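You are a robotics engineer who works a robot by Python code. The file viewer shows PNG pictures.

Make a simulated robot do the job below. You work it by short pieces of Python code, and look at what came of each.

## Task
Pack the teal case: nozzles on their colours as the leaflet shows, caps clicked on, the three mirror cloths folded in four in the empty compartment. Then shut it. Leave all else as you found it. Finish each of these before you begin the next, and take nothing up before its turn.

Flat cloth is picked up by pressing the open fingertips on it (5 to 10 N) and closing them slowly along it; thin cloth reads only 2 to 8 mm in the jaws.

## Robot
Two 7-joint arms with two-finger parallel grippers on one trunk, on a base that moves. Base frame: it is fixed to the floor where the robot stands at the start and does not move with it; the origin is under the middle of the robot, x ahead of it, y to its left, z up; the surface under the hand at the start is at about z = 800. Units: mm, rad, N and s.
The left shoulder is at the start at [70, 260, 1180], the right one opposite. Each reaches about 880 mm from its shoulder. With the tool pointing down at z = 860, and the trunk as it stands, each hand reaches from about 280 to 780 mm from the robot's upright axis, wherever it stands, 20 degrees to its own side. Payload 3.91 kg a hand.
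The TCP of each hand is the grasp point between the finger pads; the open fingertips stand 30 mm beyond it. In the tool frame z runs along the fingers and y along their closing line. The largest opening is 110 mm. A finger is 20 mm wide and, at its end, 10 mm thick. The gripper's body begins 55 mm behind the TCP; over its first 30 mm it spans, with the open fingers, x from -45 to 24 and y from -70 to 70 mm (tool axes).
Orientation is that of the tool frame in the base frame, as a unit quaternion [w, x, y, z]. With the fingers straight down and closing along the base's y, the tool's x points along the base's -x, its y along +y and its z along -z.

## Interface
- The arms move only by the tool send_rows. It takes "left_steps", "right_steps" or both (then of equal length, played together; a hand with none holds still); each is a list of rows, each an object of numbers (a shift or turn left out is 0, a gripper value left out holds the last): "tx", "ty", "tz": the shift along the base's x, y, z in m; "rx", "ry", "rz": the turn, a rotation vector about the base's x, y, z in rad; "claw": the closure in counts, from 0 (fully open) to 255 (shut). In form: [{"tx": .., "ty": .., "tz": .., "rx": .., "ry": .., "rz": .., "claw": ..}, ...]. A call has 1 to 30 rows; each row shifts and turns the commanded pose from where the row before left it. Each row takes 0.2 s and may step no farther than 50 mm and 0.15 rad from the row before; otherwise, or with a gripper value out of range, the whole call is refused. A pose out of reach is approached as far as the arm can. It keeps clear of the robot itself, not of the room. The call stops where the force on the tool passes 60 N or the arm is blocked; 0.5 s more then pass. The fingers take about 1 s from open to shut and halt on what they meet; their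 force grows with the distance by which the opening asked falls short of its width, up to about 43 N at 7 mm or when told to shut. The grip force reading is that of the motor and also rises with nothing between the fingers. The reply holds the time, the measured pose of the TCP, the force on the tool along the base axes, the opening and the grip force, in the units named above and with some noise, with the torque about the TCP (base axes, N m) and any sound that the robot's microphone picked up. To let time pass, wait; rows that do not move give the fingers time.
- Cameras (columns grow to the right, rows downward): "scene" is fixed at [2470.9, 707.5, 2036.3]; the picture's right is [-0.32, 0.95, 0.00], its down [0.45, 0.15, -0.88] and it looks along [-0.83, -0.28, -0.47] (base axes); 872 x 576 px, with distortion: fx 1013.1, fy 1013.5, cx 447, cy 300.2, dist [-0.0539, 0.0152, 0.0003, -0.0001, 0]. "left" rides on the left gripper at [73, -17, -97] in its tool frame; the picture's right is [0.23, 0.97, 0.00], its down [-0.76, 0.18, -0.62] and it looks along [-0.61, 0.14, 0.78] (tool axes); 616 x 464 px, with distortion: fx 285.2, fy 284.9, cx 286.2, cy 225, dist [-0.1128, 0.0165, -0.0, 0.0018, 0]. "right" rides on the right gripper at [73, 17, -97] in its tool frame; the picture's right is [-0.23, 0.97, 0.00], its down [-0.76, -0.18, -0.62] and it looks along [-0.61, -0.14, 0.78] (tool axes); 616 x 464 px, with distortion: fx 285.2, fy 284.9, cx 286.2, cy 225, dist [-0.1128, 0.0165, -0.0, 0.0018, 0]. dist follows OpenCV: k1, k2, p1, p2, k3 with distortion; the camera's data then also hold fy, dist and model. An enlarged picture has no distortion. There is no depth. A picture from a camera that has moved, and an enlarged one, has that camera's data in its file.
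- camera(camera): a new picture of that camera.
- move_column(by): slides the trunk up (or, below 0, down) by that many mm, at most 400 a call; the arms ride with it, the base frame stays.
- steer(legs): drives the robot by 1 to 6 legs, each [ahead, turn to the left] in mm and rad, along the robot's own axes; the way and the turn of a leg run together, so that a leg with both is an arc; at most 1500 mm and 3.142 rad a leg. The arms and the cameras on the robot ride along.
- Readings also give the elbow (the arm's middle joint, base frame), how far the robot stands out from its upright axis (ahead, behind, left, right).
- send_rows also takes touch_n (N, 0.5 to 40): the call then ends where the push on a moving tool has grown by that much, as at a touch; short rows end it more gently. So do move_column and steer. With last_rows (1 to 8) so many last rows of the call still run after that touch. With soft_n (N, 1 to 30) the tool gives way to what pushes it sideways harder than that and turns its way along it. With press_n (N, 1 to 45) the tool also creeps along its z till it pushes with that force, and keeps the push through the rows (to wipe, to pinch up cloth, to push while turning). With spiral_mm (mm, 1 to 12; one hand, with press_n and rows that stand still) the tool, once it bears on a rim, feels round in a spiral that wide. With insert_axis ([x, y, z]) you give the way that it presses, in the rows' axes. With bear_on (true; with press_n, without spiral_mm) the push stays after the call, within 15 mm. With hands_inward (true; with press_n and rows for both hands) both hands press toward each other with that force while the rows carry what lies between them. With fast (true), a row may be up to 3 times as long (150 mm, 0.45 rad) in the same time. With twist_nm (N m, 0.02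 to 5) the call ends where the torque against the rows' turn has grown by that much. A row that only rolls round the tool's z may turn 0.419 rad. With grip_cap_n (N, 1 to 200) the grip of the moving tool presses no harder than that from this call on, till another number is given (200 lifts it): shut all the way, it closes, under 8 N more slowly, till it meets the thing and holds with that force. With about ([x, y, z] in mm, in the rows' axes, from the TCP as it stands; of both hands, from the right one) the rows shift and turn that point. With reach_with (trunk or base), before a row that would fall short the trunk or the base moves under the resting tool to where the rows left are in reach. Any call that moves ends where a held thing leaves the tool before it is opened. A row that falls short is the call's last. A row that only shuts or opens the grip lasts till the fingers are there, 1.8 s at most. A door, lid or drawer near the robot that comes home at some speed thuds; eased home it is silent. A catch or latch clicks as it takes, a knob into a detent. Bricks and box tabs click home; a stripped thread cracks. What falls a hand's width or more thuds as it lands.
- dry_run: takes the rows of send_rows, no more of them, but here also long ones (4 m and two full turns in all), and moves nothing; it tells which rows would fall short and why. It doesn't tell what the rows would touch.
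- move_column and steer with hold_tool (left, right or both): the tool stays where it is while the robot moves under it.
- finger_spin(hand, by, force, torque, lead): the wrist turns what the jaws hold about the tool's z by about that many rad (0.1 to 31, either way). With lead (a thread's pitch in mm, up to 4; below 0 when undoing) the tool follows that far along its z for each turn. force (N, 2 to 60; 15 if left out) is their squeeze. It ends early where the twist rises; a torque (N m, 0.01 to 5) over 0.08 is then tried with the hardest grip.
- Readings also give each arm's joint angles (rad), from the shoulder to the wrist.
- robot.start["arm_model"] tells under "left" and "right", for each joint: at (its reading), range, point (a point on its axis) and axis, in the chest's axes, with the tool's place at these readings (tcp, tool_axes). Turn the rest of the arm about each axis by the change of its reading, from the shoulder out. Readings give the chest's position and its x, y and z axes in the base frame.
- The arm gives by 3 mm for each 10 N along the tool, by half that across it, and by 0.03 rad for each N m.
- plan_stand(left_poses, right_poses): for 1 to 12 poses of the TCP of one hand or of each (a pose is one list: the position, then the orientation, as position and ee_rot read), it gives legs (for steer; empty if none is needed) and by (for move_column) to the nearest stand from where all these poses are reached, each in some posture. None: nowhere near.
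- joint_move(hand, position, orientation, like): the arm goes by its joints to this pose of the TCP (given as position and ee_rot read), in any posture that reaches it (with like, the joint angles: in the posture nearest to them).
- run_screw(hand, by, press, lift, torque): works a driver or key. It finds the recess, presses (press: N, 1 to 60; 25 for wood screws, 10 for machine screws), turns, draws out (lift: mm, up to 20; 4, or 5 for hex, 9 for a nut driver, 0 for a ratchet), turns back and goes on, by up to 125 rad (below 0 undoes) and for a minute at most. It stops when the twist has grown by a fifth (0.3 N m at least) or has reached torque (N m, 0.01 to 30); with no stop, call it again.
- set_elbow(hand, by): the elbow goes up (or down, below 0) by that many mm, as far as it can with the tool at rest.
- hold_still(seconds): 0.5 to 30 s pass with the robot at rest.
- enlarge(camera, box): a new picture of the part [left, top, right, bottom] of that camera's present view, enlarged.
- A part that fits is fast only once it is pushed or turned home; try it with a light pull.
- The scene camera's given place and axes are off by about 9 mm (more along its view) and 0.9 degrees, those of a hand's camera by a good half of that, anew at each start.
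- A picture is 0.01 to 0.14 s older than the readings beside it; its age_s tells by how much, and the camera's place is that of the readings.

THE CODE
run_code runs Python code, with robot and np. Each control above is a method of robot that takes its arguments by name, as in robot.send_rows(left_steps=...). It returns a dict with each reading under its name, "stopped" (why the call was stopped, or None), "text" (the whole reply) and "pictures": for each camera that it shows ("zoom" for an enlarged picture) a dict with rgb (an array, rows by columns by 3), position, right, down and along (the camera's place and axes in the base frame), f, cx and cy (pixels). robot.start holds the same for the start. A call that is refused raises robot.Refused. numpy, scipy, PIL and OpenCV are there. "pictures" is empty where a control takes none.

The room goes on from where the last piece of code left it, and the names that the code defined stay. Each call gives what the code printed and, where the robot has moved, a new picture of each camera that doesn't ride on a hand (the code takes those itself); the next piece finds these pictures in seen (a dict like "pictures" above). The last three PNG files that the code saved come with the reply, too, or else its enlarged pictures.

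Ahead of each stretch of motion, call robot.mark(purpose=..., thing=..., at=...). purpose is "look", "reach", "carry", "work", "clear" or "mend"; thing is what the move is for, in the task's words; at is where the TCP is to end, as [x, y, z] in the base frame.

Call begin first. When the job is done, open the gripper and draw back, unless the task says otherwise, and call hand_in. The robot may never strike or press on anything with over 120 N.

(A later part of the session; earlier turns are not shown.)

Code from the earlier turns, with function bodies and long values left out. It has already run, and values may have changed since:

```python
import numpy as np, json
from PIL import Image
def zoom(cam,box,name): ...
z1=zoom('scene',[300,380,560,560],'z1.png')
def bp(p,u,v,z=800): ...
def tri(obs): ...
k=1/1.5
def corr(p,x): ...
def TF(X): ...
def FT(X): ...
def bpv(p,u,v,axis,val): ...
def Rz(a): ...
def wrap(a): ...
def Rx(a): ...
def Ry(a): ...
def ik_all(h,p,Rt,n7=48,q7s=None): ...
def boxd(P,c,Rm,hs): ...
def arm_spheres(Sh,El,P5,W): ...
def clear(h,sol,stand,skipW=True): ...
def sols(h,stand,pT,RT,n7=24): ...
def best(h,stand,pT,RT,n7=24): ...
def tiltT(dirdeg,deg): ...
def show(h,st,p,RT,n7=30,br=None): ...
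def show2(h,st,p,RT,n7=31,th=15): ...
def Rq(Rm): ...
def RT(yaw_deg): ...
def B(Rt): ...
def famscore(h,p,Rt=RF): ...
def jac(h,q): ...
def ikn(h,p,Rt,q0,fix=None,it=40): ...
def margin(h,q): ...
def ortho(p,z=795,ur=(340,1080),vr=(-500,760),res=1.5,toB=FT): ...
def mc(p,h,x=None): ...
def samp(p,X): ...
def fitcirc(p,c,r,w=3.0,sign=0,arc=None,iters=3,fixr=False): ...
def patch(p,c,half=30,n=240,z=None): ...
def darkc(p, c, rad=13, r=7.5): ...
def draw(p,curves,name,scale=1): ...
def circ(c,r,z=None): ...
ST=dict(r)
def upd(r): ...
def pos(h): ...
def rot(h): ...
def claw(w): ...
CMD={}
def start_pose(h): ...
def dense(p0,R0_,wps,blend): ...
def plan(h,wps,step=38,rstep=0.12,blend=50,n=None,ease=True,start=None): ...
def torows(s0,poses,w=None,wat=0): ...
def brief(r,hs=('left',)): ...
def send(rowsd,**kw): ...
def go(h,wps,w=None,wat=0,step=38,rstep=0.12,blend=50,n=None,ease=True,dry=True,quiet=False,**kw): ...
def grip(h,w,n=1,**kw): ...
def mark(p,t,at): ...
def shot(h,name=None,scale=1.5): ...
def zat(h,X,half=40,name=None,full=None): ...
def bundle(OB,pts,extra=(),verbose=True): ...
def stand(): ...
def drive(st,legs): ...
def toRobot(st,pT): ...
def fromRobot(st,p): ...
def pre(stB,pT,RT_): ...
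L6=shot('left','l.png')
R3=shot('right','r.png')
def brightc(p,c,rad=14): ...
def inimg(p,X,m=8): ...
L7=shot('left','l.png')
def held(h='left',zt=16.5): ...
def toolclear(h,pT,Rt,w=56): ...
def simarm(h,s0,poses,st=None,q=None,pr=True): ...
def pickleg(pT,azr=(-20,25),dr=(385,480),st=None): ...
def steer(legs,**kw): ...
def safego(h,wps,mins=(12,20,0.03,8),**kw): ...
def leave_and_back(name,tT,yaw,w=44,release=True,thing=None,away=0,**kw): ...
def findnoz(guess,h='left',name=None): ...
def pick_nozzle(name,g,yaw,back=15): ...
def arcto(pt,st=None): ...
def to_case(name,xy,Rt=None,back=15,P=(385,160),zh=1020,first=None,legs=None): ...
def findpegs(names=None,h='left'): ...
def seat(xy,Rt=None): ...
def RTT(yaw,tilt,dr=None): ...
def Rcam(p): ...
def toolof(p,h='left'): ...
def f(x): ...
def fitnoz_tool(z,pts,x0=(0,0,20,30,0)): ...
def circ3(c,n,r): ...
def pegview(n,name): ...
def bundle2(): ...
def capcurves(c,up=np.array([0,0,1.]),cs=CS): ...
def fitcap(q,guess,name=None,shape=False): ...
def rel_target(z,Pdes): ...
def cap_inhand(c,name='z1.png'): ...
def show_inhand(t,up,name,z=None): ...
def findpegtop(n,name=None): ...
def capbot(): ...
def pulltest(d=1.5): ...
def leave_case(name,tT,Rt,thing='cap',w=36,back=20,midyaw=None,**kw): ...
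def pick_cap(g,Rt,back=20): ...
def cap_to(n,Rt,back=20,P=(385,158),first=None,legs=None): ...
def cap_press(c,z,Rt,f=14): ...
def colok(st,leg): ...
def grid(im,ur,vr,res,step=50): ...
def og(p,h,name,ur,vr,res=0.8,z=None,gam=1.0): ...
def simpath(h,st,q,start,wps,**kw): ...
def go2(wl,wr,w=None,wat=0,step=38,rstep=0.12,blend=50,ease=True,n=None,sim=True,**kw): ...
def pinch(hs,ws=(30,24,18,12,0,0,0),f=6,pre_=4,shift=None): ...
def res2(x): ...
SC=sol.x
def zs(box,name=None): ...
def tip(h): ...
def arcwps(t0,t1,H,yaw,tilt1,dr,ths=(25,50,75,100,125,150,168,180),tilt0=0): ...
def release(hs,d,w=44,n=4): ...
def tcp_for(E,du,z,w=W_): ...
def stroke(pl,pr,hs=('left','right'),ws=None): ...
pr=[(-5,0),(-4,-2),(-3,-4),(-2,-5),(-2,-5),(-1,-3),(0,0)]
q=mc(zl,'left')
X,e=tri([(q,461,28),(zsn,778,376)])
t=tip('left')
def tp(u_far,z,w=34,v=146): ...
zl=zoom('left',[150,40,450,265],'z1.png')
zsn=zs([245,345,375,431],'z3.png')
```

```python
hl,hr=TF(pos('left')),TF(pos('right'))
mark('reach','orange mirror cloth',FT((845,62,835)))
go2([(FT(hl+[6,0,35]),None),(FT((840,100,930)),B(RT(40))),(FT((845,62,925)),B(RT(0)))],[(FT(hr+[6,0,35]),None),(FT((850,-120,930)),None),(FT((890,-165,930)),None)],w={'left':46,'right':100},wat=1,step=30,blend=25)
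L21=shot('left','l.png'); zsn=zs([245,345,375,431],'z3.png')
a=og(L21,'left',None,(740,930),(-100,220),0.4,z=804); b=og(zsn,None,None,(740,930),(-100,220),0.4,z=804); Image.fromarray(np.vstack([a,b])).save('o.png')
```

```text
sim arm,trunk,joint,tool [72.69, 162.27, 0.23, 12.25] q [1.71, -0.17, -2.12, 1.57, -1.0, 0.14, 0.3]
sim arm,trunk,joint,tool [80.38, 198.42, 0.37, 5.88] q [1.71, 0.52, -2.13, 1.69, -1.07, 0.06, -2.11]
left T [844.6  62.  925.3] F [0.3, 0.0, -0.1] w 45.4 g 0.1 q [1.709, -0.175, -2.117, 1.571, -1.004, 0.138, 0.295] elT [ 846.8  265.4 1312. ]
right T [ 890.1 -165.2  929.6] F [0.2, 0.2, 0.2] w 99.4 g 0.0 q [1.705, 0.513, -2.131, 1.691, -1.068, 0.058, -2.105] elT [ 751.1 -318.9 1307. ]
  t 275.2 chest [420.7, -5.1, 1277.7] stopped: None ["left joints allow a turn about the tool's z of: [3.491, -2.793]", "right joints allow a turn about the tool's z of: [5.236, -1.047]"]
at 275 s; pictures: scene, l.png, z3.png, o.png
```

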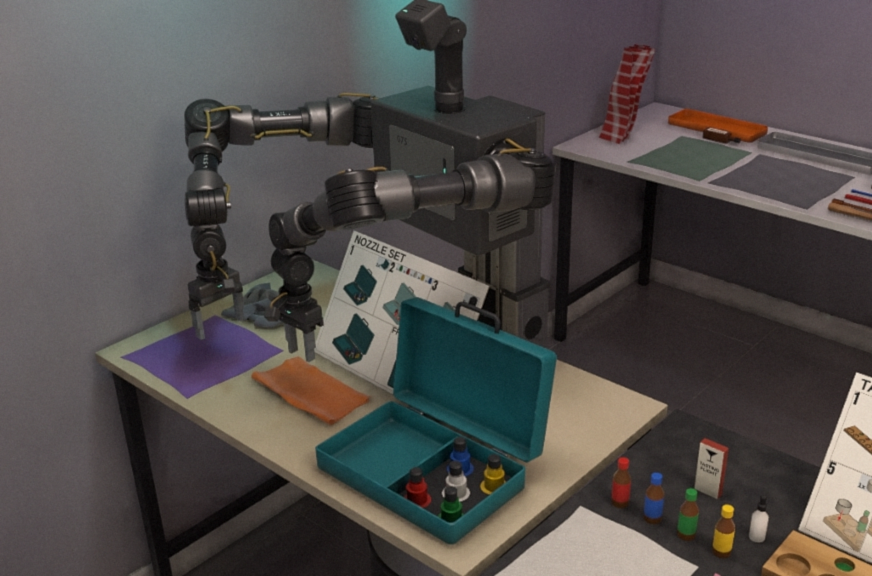

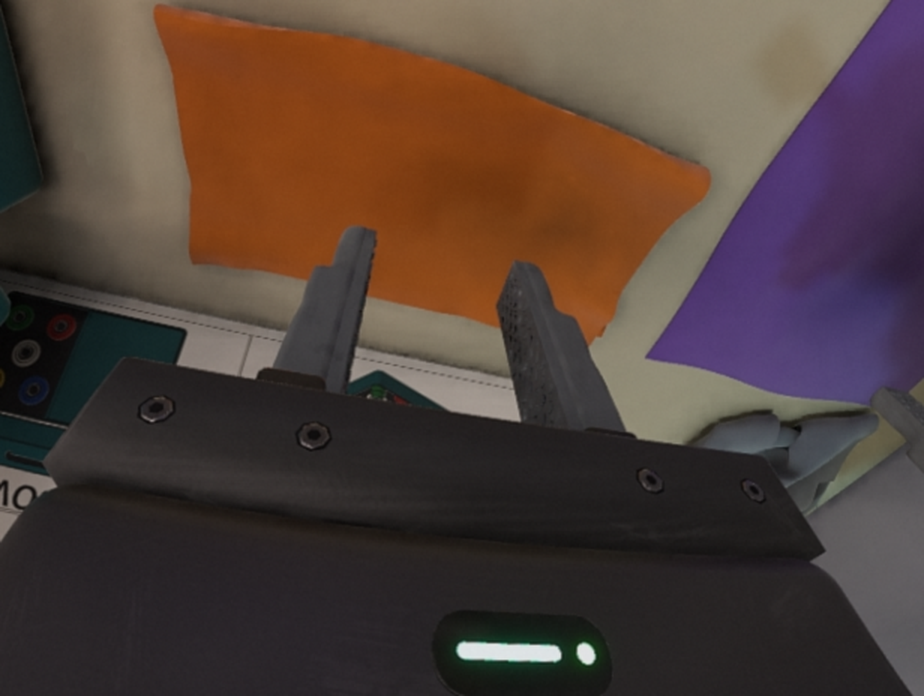

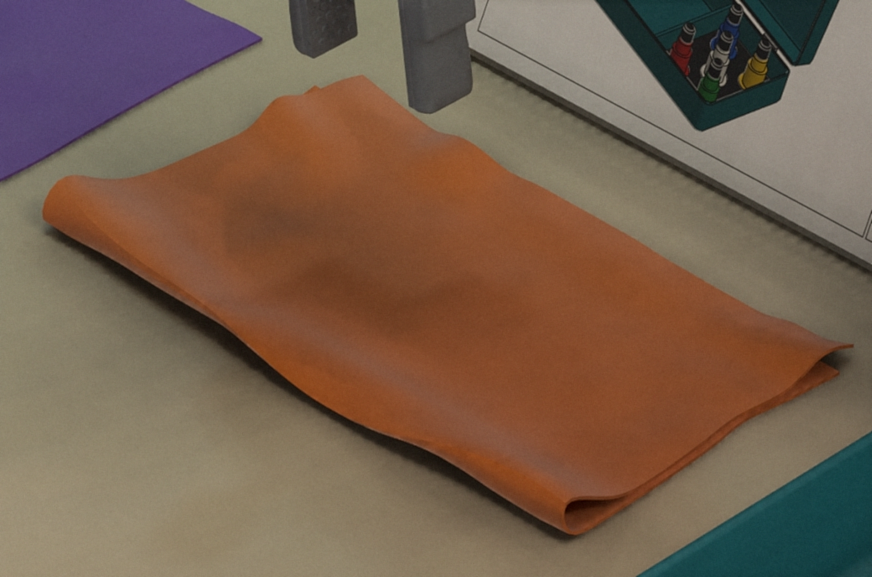

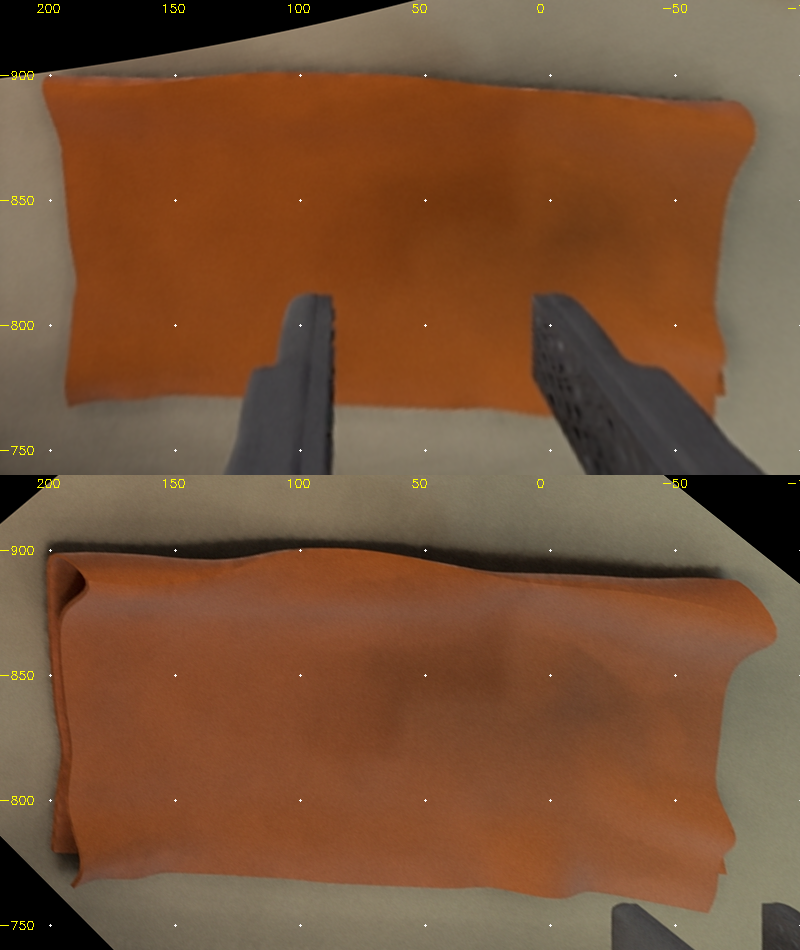

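```python
go('left',[(FT((842,63,838)),B(RT(-1.5)))],step=28)
mark('work','orange mirror cloth',FT((842,63,833)))
r=pinch(('left',),ws=(39,32,25,18,12,0,0,0),f=8,pre_=3)
zl=zoom('left',[130,20,450,260],'z1.png'); zsn=zs([245,345,375,431],'z3.png')
```

```text
left T [842.   62.9 837.6] F [0.1, -0.8, 0.2] w 45.4 g 0.1 q [1.482, -0.185, -2.14, 1.403, -1.014, 0.003, 0.136] elT [ 843.8  262.  1228. ]
  t 276.6 chest [420.8, -4.7, 1277.2] stopped: None ["left joints allow a turn about the tool's z of: [3.316, -3.142]"]
left T [842.2  62.9 832.3] F [1.0, -1.2, 8.0] w 3.6 g 12.1 q [1.47, -0.183, -2.142, 1.391, -1.004, -0.002, 0.124] elT [ 843.4  263.  1223. ]
  t 284.5 chest [420.1, -4.6, 1277.4] stopped: None ["left joints allow a turn about the tool's z of: [3.316, -3.142]"]
at 285 s; pictures: scene, z1.png, z3.png
```

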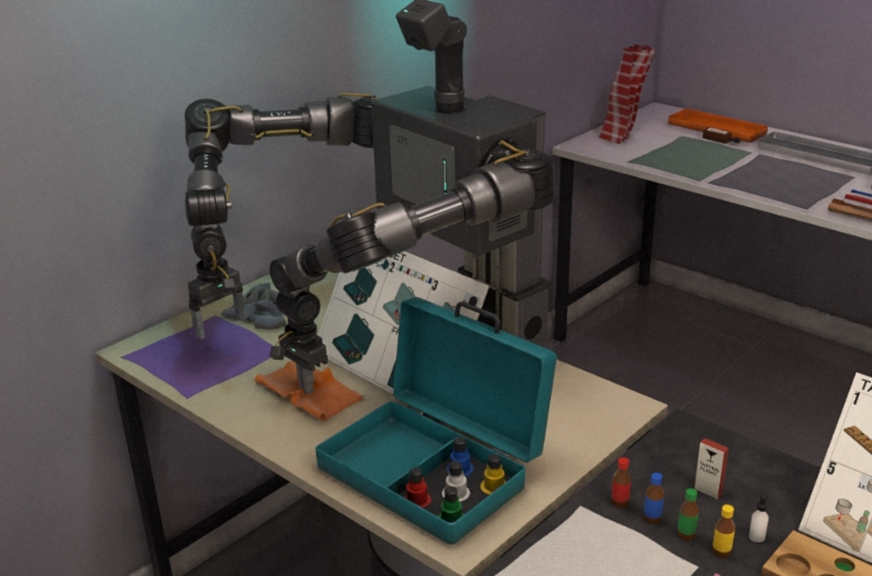

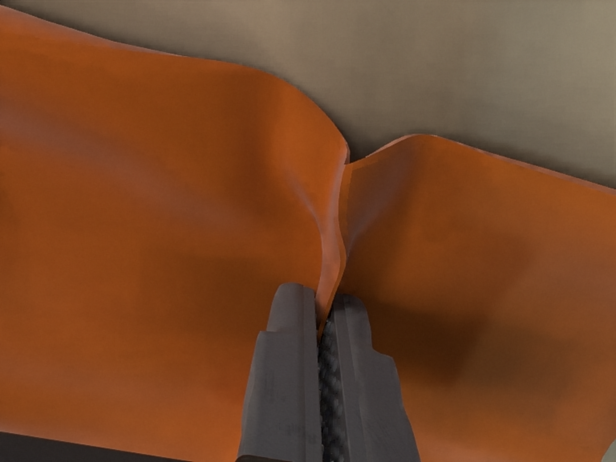

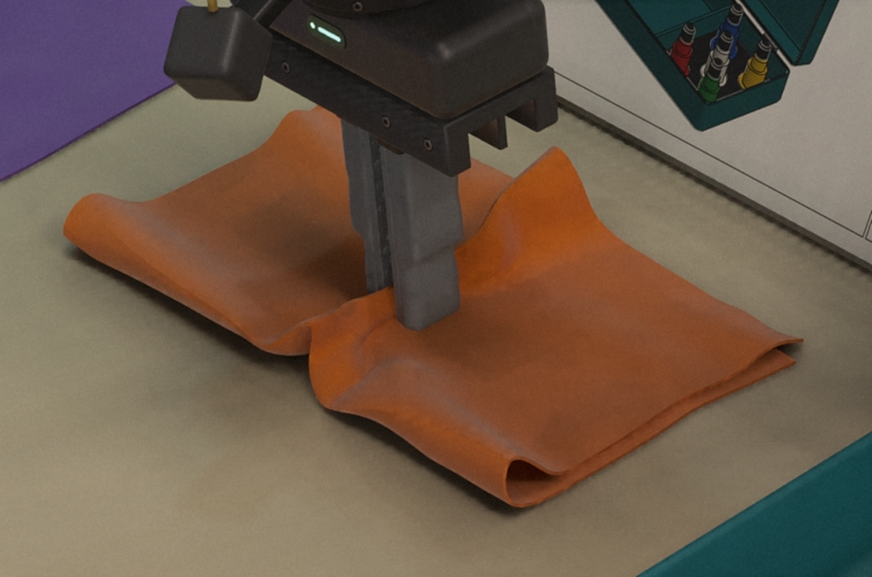

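```python
mark('carry','orange mirror cloth',FT((900,378,1040)))
safego('left',[(FT((845,64,900)),None),(FT((880,85,1000)),B(RT(0)))],step=22,blend=30)
zl=zoom('left',[130,20,450,260],'z1.png'); zsn=zs([230,300,400,412],'z3.png')
```

```text
sim arm,trunk,joint,tool [114.3, 161.93, 0.23, 111.71] q [1.79, -0.05, -1.96, 1.58, -1.17, 0.22, 0.19]
left T [880.4  85.5 997.3] F [0.2, -0.3, -0.3] w 3.6 g 11.8 q [1.785, -0.056, -1.962, 1.576, -1.169, 0.216, 0.178] elT [ 854.9  307.3 1346. ]
  t 287.0 chest [420.7, -4.8, 1277.4] stopped: None ["left joints allow a turn about the tool's z of: [3.491, -2.793]"]
at 287 s; pictures: scene, z1.png, z3.png
```

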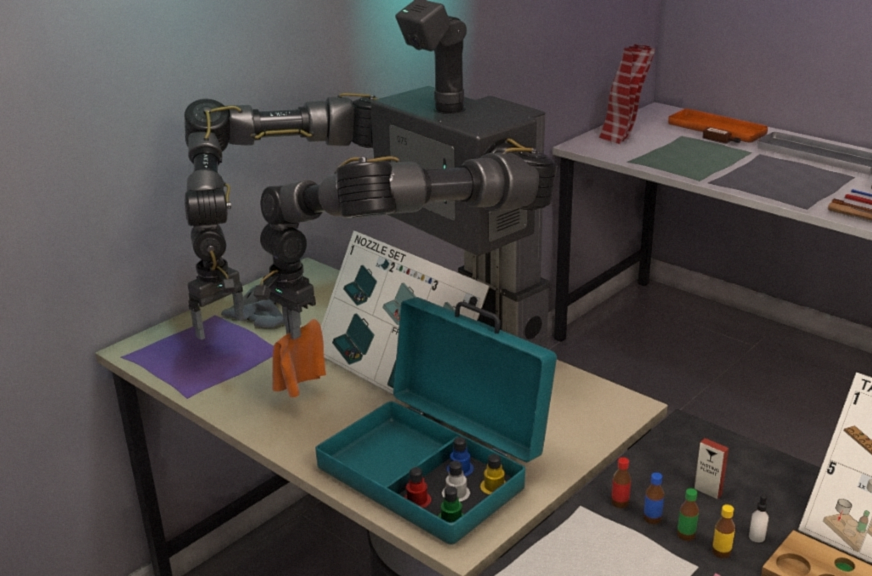

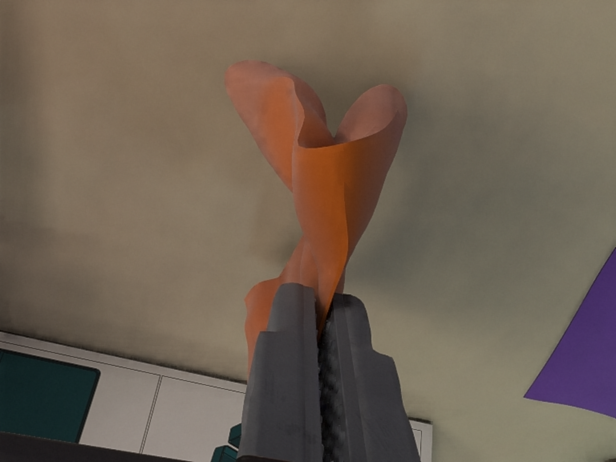

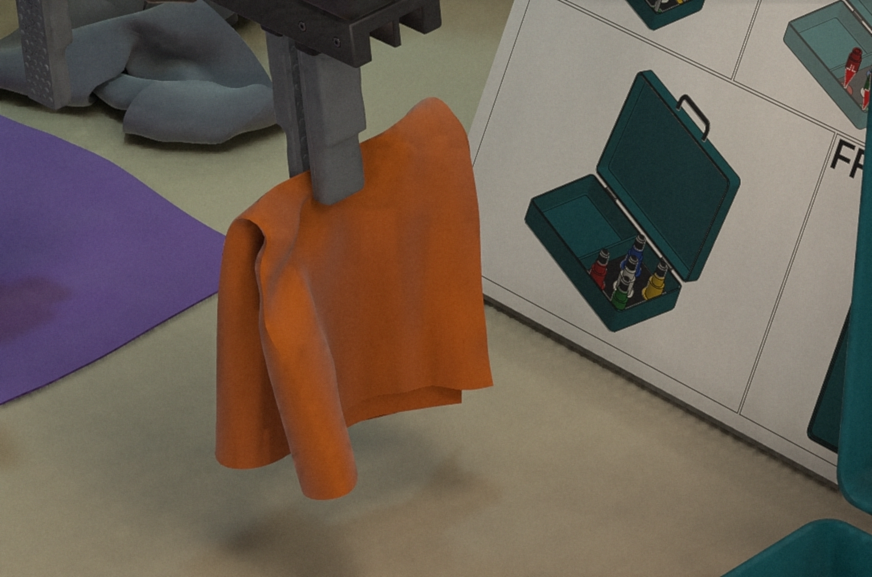

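```python
X,e=tri([(mc(L6,'left'),737*k,44*k),(mc(L7,'left'),886*k,108*k),(mc(R3,'right'),581*k,134*k),(corr(z1,SC),72,215)]); print('far right rim corner',TF(X),e)
Image.fromarray(np.vstack([og(L6,'left',None,(740,1040),(250,680),0.45,z=859),og(R3,'right',None,(880,1040),(250,680),0.45,z=859)])).save('o.png')
q=mc(zl,'left')
print('legs',TF(tri([(q,255,72),(zsn,330,487)])[0]),TF(tri([(q,385,100),(zsn,245,455)])[0]))
print('open side', bpv(zsn,492,386,1,95), bpv(zsn,432,98,1,85), tip('left'))
```

```text
far right rim corner [1012.   285.4  849.6] [1.4, 0.4, 0.9, 1.2]
legs [924.2 119.2 858. ] [925.5  64.6 851.7]
open side [810.8  95.  842.7] [821.7  85.  985.8] [880.2  85.6 967.3]
at 287 s; pictures: o.png
```

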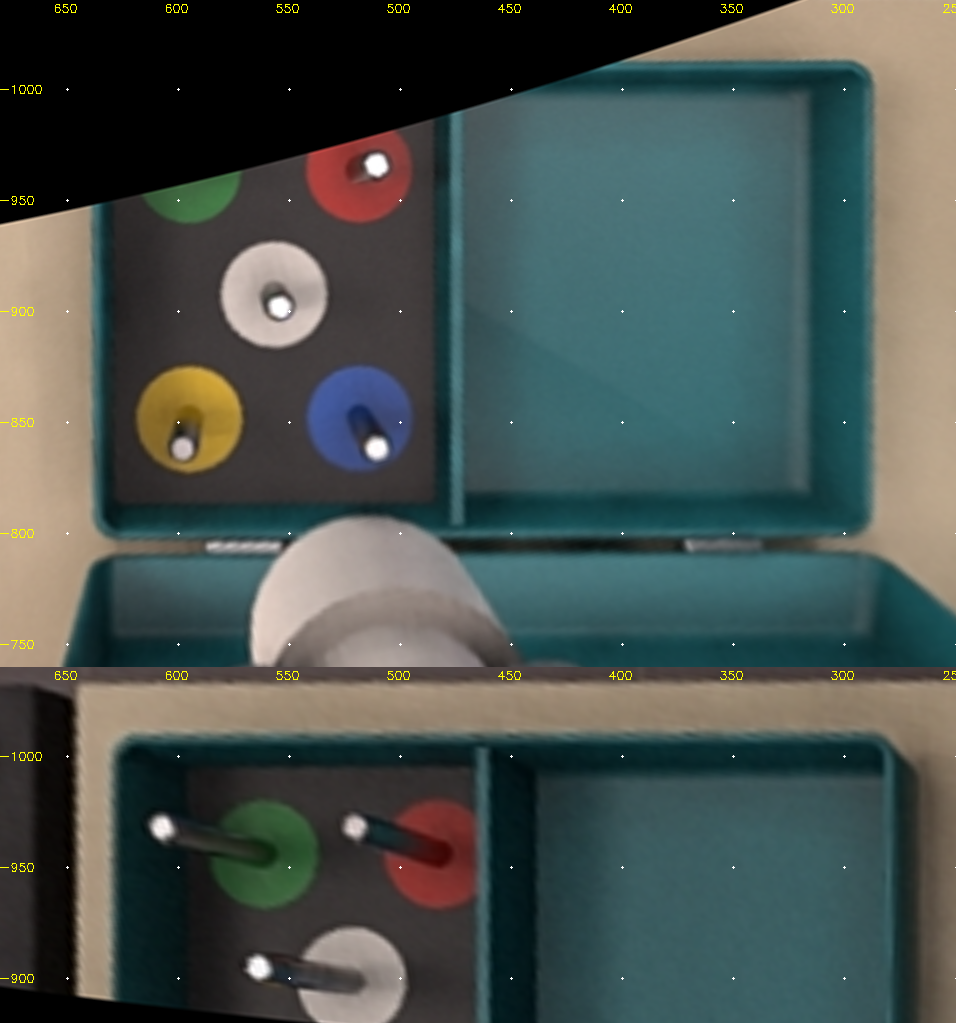

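```python
def tw(u,v,z,yaw=90,tilt=0,dr=0):
    Rt=RTT(yaw,tilt,dr); return (FT(np.array([u,v,z])-30*Rt[:,2]),B(Rt))
VC=389
wa=[tw(890,200,1010,30),tw(875,330,1012,80,5),tw(856,VC,1000,90,10),tw(846,VC,945,90,15)]
wb=[tw(846,VC,930,90,15),tw(878,VC,919,90,18),tw(912,VC,885,90,20),tw(942,VC,846,90,20),tw(958,VC,816,90,20)]
s0,poses=plan('left',wa+wb,blend=30); simarm('left',s0,poses)
go('left',wa,step=26,rstep=0.1,blend=40)
zl=zoom('left',[130,20,450,260],'z1.png'); zsn=zs([310,370,490,490],'z3.png')
```

```text
sim arm,trunk,joint,tool [72.29, 171.85, 0.14, 22.52] q [1.47, 0.36, -2.2, 1.01, -1.19, 0.51, 0.79]
left T [853.  388.8 973.6] F [0.2, -0.2, 0.3] w 3.6 g 11.8 q [1.801, 0.677, -2.122, 1.955, -1.199, 0.274, 1.339] elT [ 823.7  578.9 1333. ]
  t 292.8 chest [421.0, -4.6, 1277.5] stopped: None ["left joints allow a turn about the tool's z of: [4.363, -1.571]"]
at 293 s; pictures: scene, z1.png, z3.png
```

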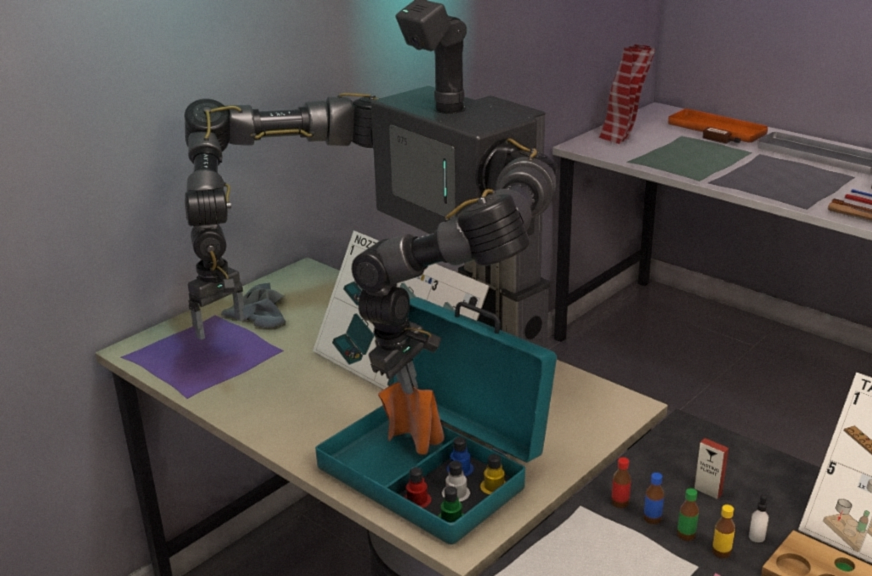

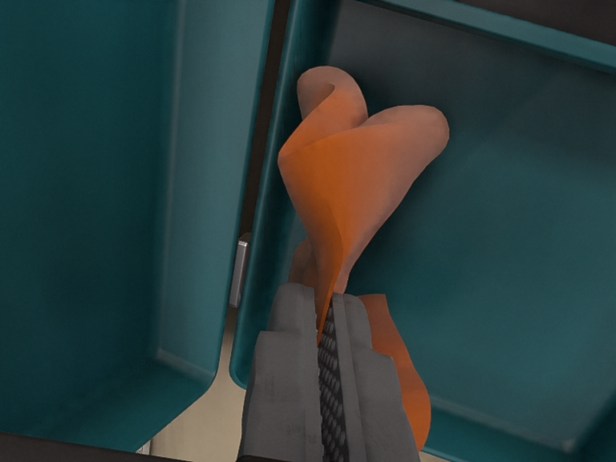

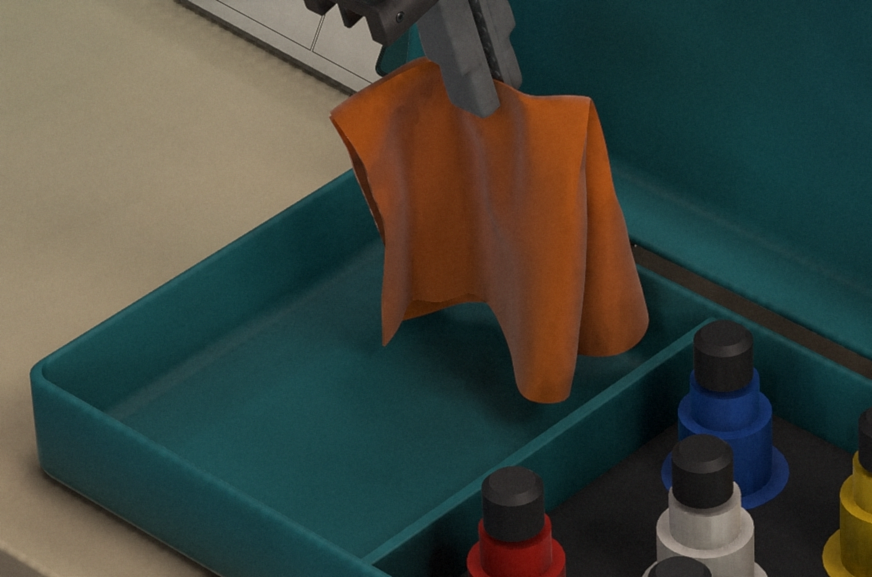

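```python
wb=[tw(846,VC,926,90,15),tw(880,VC,912,90,16),tw(914,VC,880,90,18),tw(944,VC,843,90,20),tw(960,VC,817,90,20)]
go('left',wb,step=15,blend=20)
zl=zoom('left',[90,20,450,290],'z1.png'); zsn=zs([310,390,470,496],'z3.png')
```

```text
left T [970.3 388.7 845.8] F [0.3, -0.1, 1.2] w 3.6 g 11.5 q [1.485, 0.356, -2.251, 1.025, -1.14, 0.545, 0.819] elT [ 864.2  465.8 1227. ]
  t 297.7 chest [420.6, -4.8, 1277.7] stopped: None ["left joints allow a turn about the tool's z of: [4.014, -2.443]"]
at 298 s; pictures: scene, z1.png, z3.png
```

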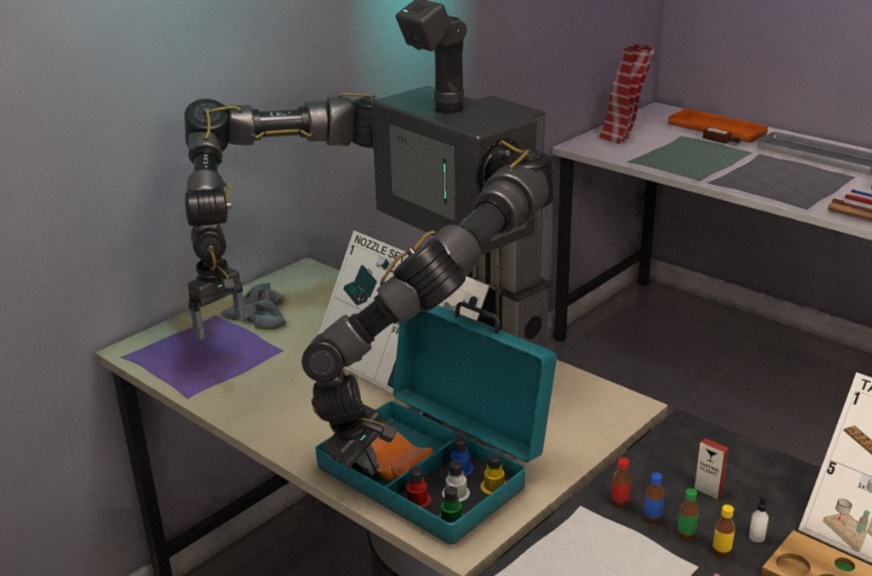

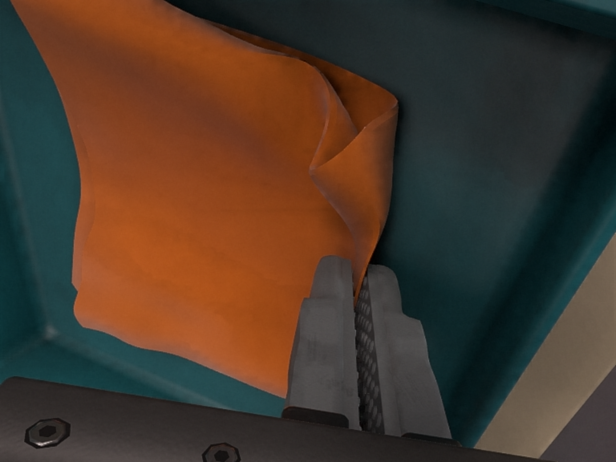

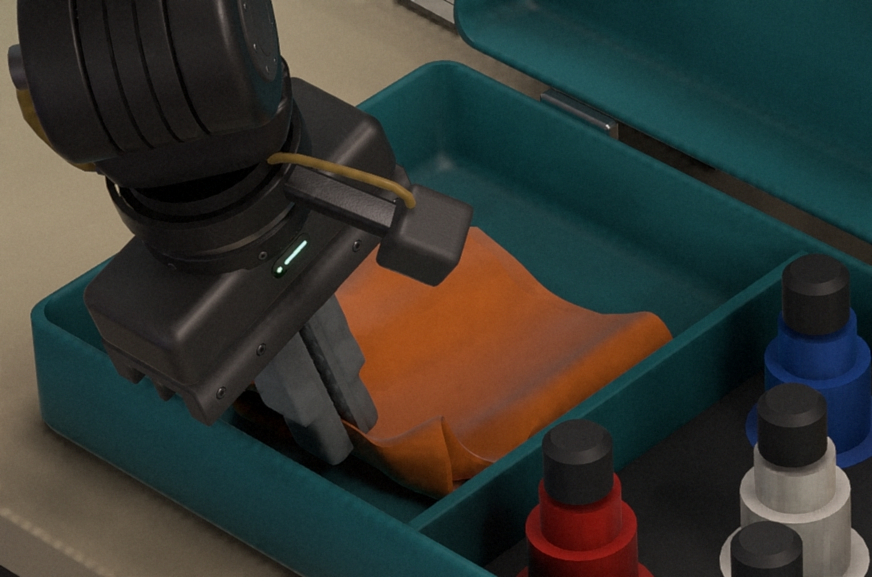

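```python
mark('clear','orange mirror cloth',FT((950,389,980)))
go('left',[tw(969,VC,820,90,6)],w=22,n=4,ease=False,quiet=True)
go('left',[tw(978,VC,819,90,2),tw(976,VC,860,90,0),tw(930,VC-20,960,80,0)],step=20,blend=8)
zl=zoom('left',[130,0,490,270],'z1.png'); zsn=zs([310,390,470,496],'z3.png')
```

```text
left T [930.3 369.5 990.3] F [0.3, -0.2, -0.1] w 21.6 g 0.0 q [1.815, 0.646, -2.059, 1.861, -1.183, 0.091, 1.129] elT [ 828.2  567.7 1341. ]
  t 301.6 chest [420.8, -4.7, 1277.7] stopped: None ["left joints allow a turn about the tool's z of: [4.189, -1.92]"]
at 302 s; pictures: scene, z1.png, z3.png
```

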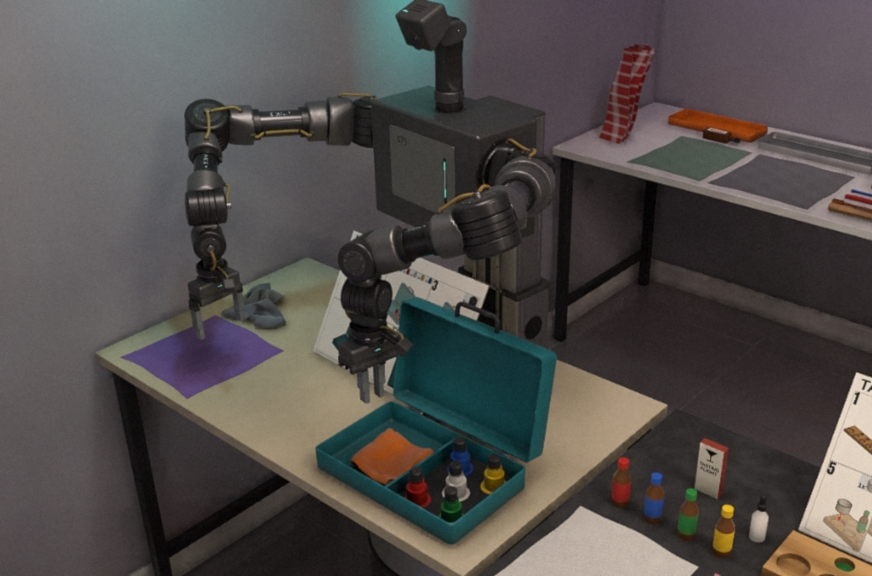

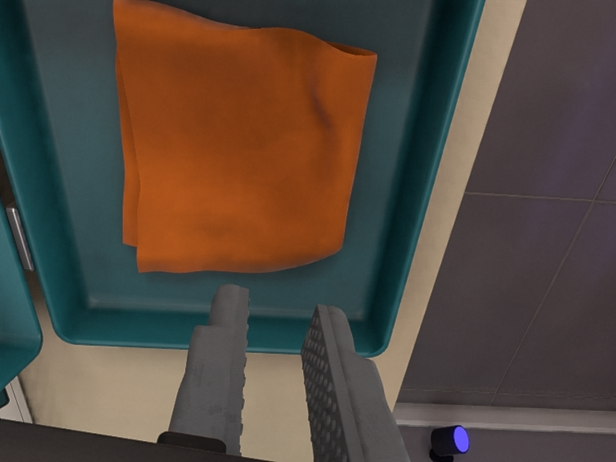

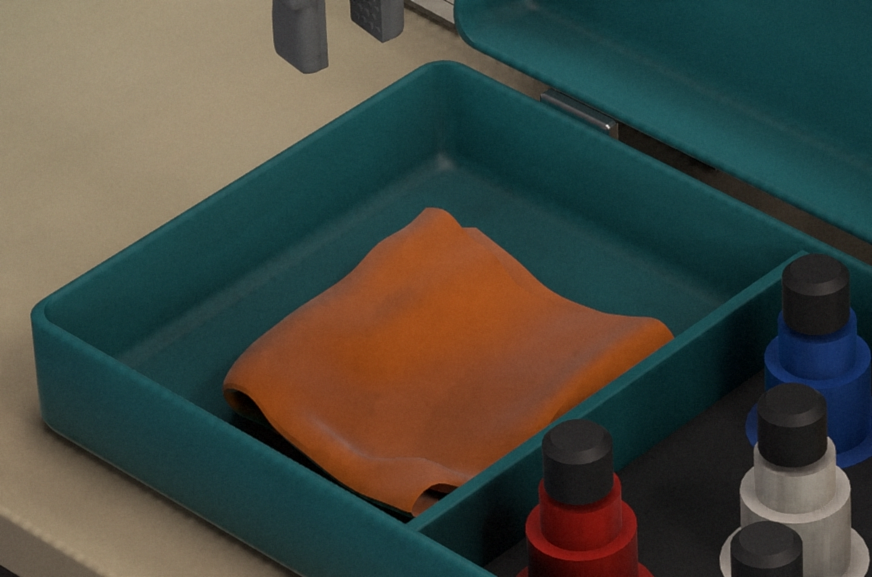

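```python
mark('reach','purple mirror cloth',FT((890,-150,835)))
go('right',[(FT((892,-152,870)),B(RT(90))),(FT((892,-150,835.5)),None)],step=28)
s0,poses=plan('right',[(FT((892,155,835.5)),None)],step=22); simarm('right',s0,poses)
rows=[{},{},{}]+torows(s0,poses)
print(robot.dry_run(right_steps=rows)['text'],len(rows))
mark('carry','purple mirror cloth',FT((892,155,832)))
r=upd(robot.send_rows(right_steps=rows,press_n=3.5)); CMD.clear(); brief(r,('right',))
zsn=zs([170,300,400,460],'z3.png')
```

```text
right T [ 892.2 -150.2  835. ] F [0.1, -0.3, 0.1] w 99.4 g 0.0 q [1.506, 0.435, -2.161, 1.518, -0.949, -0.03, -2.162] elT [ 764.6 -293.1 1238. ]
  t 302.9 chest [420.7, -4.6, 1277.8] stopped: None ["right joints allow a turn about the tool's z of: [5.411, -0.873]"]
sim arm,trunk,joint,tool [114.37, 150.11, 0.13, 112.25] q [1.41, -0.27, -2.06, 1.09, -1.11, 0.06, -1.85]
every row is in reach 19
right T [891.9 155.9 831.6] F [-0.4, -0.7, 2.8] w 99.4 g 0.1 q [1.393, -0.267, -2.047, 1.072, -1.11, 0.045, -1.866] elT [ 793.6  -32.1 1200. ]
  t 307.2 chest [420.6, -4.4, 1277.7] stopped: None ["right joints allow a turn about the tool's z of: [5.061, -1.396]"]
at 307 s; pictures: scene, z3.png
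```

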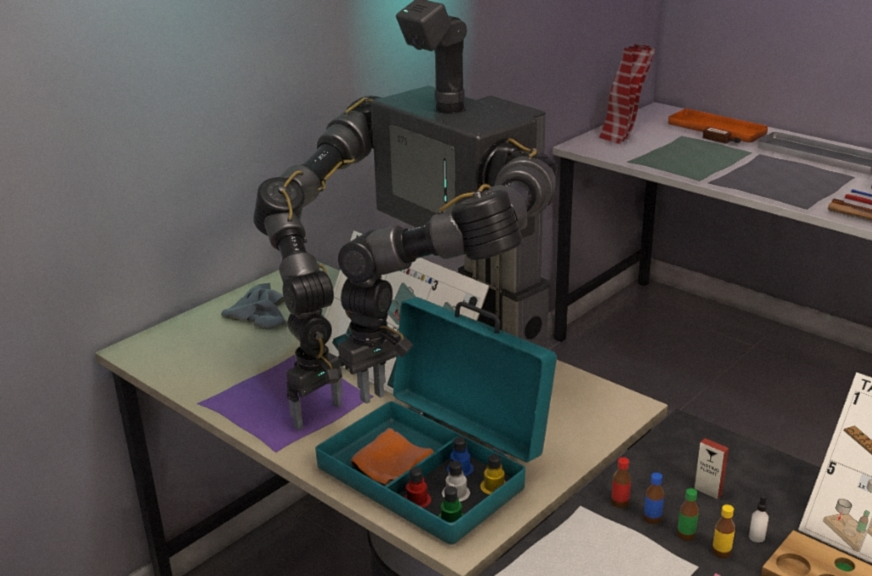

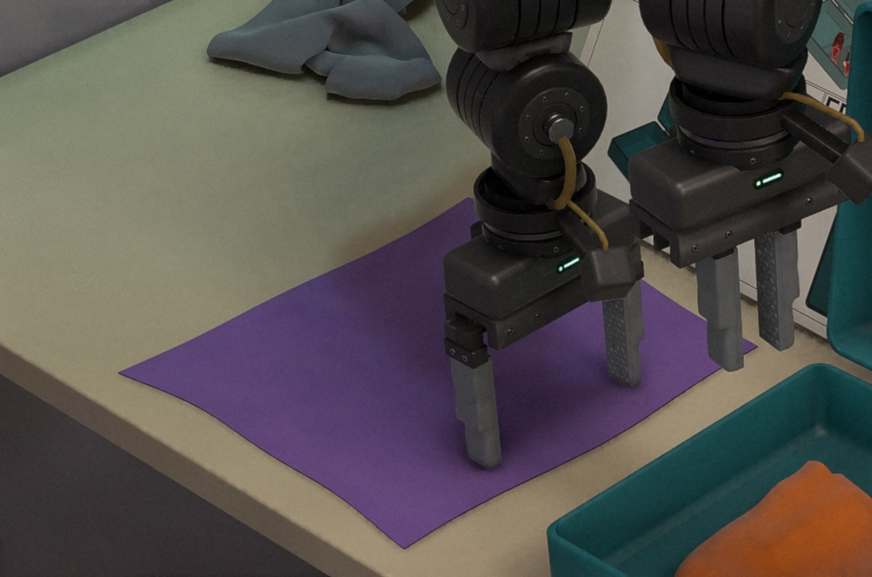

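```python
mark('reach','purple mirror cloth',FT((892,160,835)))
hr=TF(pos('right'))
go2([(FT((915,300,980)),B(RT(88))),(FT((893,162,925)),B(RT(90)))],[(FT(hr+[0,-5,35]),None),(FT((890,-42,915)),B(RT(90)))],w=44,wat=0.9,step=34,blend=25)
L22=shot('left'); R22=shot('right'); zsn=zs([170,320,400,472])
a=og(L22,'left',None,(720,1060),(-120,240),0.6); b=og(zsn,None,None,(720,1060),(-120,240),0.6); Image.fromarray(np.hstack([a,b])).save('o.png')
```

```text
sim arm,trunk,joint,tool [117.36, 190.25, 0.28, 69.29] q [1.62, 0.13, -1.98, 1.65, -1.17, 0.02, 1.63]
sim arm,trunk,joint,tool [126.92, 152.37, 0.15, 115.01] q [1.6, 0.27, -1.99, 1.64, -1.16, -0.0, -1.9]
left T [892.7 160.8 924.7] F [0.1, 0.2, -0.1] w 43.6 g 0.0 q [1.616, 0.133, -1.981, 1.649, -1.161, 0.016, 1.632] elT [ 872.6  376.7 1284. ]
right T [890.4 -43.1 914.2] F [0.2, -0.2, 0.0] w 44.3 g 0.2 q [1.593, 0.271, -1.986, 1.635, -1.162, -0.007, -1.906] elT [ 791.7 -234.  1275. ]
  t 309.4 chest [420.6, -4.9, 1278.7] stopped: None ["left joints allow a turn about the tool's z of: [4.887, -1.396]", "right joints allow a turn about the tool's z of: [4.887, -1.222]"]
at 309 s; pictures: scene, o.png
```

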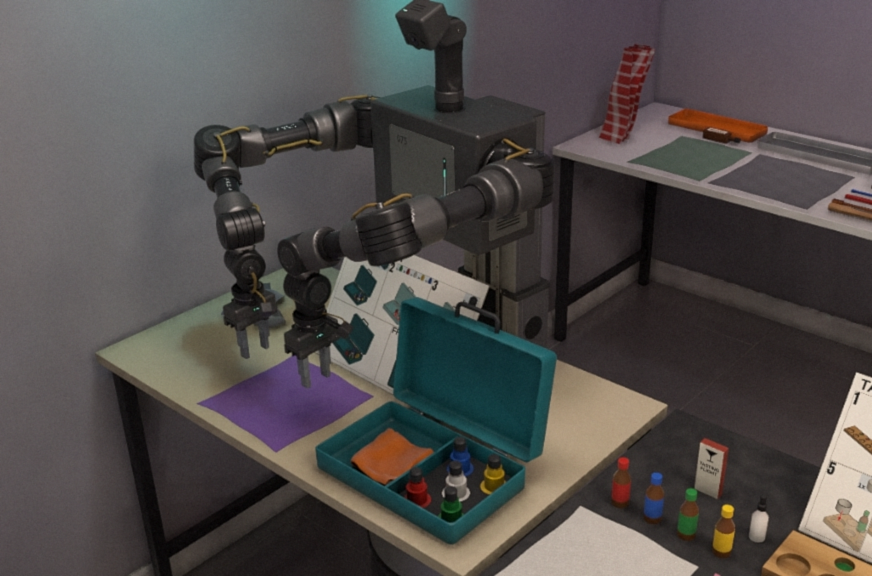

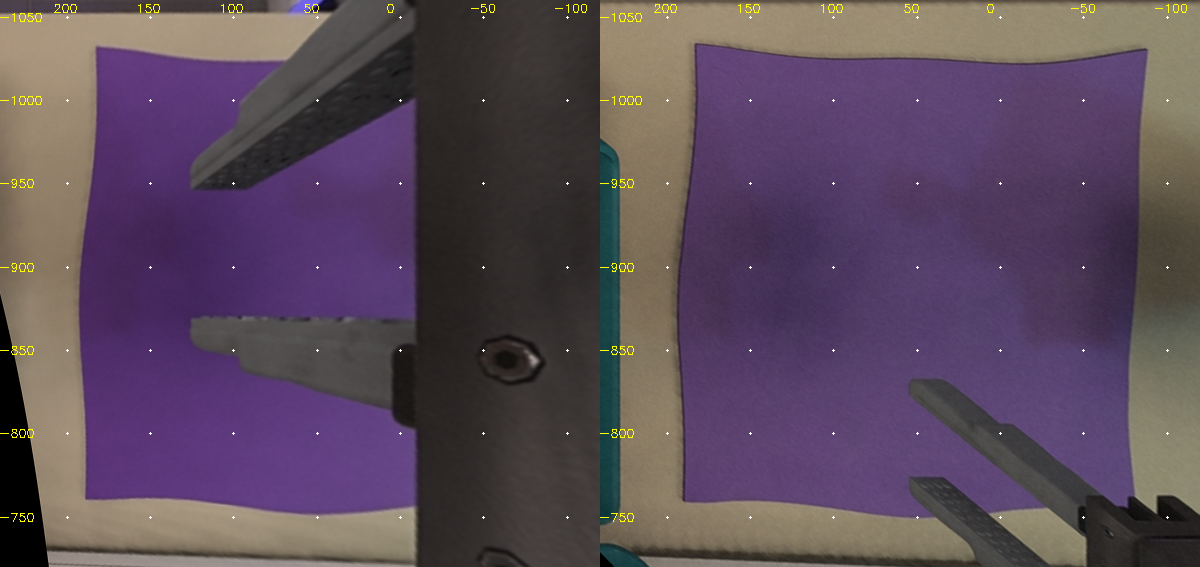

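```python
GL=np.array([894.5,150]); GR=np.array([889.5,-42])
go2([(FT((*GL,835.5)),B(RT(88.5)))],[(FT((*GR,835.5)),B(RT(88.5)))],step=28,sim=False)
mark('work','purple mirror cloth',FT((*GL,831)))
r=pinch(('left','right'),ws=(37,30,24,18,12,0,0),f=6,pre_=3)
zsn=zs([190,330,390,462],'z2.png')
def tw2(u,z,tilt=0,vl=150,vr=-42): return tw(u+1.5,vl,z,89,tilt),tw(u-1.5,vr,z,89,tilt)
def unzip(L_): return [a for a,b in L_],[b for a,b in L_]
if min(ST['left_grip_width'],ST['right_grip_width'])>1.5:
    go2(*unzip([tw2(885,850),tw2(850,920),tw2(828,942)]),step=20,blend=30)
    zsn=zs([190,300,390,432],'z3.png'); zl=zoom('left',[130,20,450,260],'z1.png')
```

```text
left T [894.5 148.9 835.1] F [0.1, -0.2, 0.2] w 43.6 g 0.0 q [1.457, 0.056, -2.077, 1.445, -1.049, -0.045, 1.503] elT [ 865.3  349.  1220. ]
right T [889.8 -43.1 835. ] F [0.4, -0.3, 0.3] w 44.3 g 0.0 q [1.447, 0.237, -2.042, 1.492, -1.059, -0.086, -1.981] elT [ 790.1 -221.7 1217. ]
  t 310.9 chest [420.7, -4.6, 1277.3] stopped: None ["left joints allow a turn about the tool's z of: [4.712, -1.571]", "right joints allow a turn about the tool's z of: [5.061, -1.222]"]
left T [894.3 148.8 831.7] F [0.3, 0.2, 5.5] w 3.2 g 9.8 q [1.447, 0.054, -2.073, 1.436, -1.047, -0.058, 1.497] elT [ 864.   349.6 1216. ]
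right T [889.2 -42.8 831.6] F [0.2, -0.7, 4.3] w 2.5 g 9.5 q [1.438, 0.234, -2.042, 1.482, -1.058, -0.087, -1.981] elT [ 790.7 -220.4 1214. ]
  t 318.7 chest [419.7, -4.1, 1277.3] stopped: None ["left joints allow a turn about the tool's z of: [4.712, -1.745]", "right joints allow a turn about the tool's z of: [5.061, -1.222]"]
sim arm,trunk,joint,tool [78.89, 181.39, 0.22, 56.74] q [1.69, 0.11, -1.89, 1.91, -1.24, 0.01, 1.88]
sim arm,trunk,joint,tool [140.12, 197.7, 0.21, 124.0] q [1.69, 0.35, -1.9, 1.98, -1.26, -0.01, -1.63]
left T [829.4 150.3 969.6] F [-0.2, -1.1, -0.5] w 2.5 g 6.5 q [1.726, 0.099, -1.951, 1.915, -1.175, 0.031, 1.89] elT [ 867.9  364.1 1326. ]
right T [827.2 -42.8 969.7] F [0.5, 1.2, 0.0] w 2.5 g 9.1 q [1.726, 0.332, -1.972, 1.981, -1.196, 0.002, -1.625] elT [ 781.8 -255.1 1323. ]
  t 321.2 chest [420.7, -4.8, 1277.9] stopped: None ["left joints allow a turn about the tool's z of: [5.061, -1.047]", "right joints allow a turn about the tool's z of: [4.538, -1.396]"]
at 322 s; pictures: scene, z2.png, z3.png, z1.png
```

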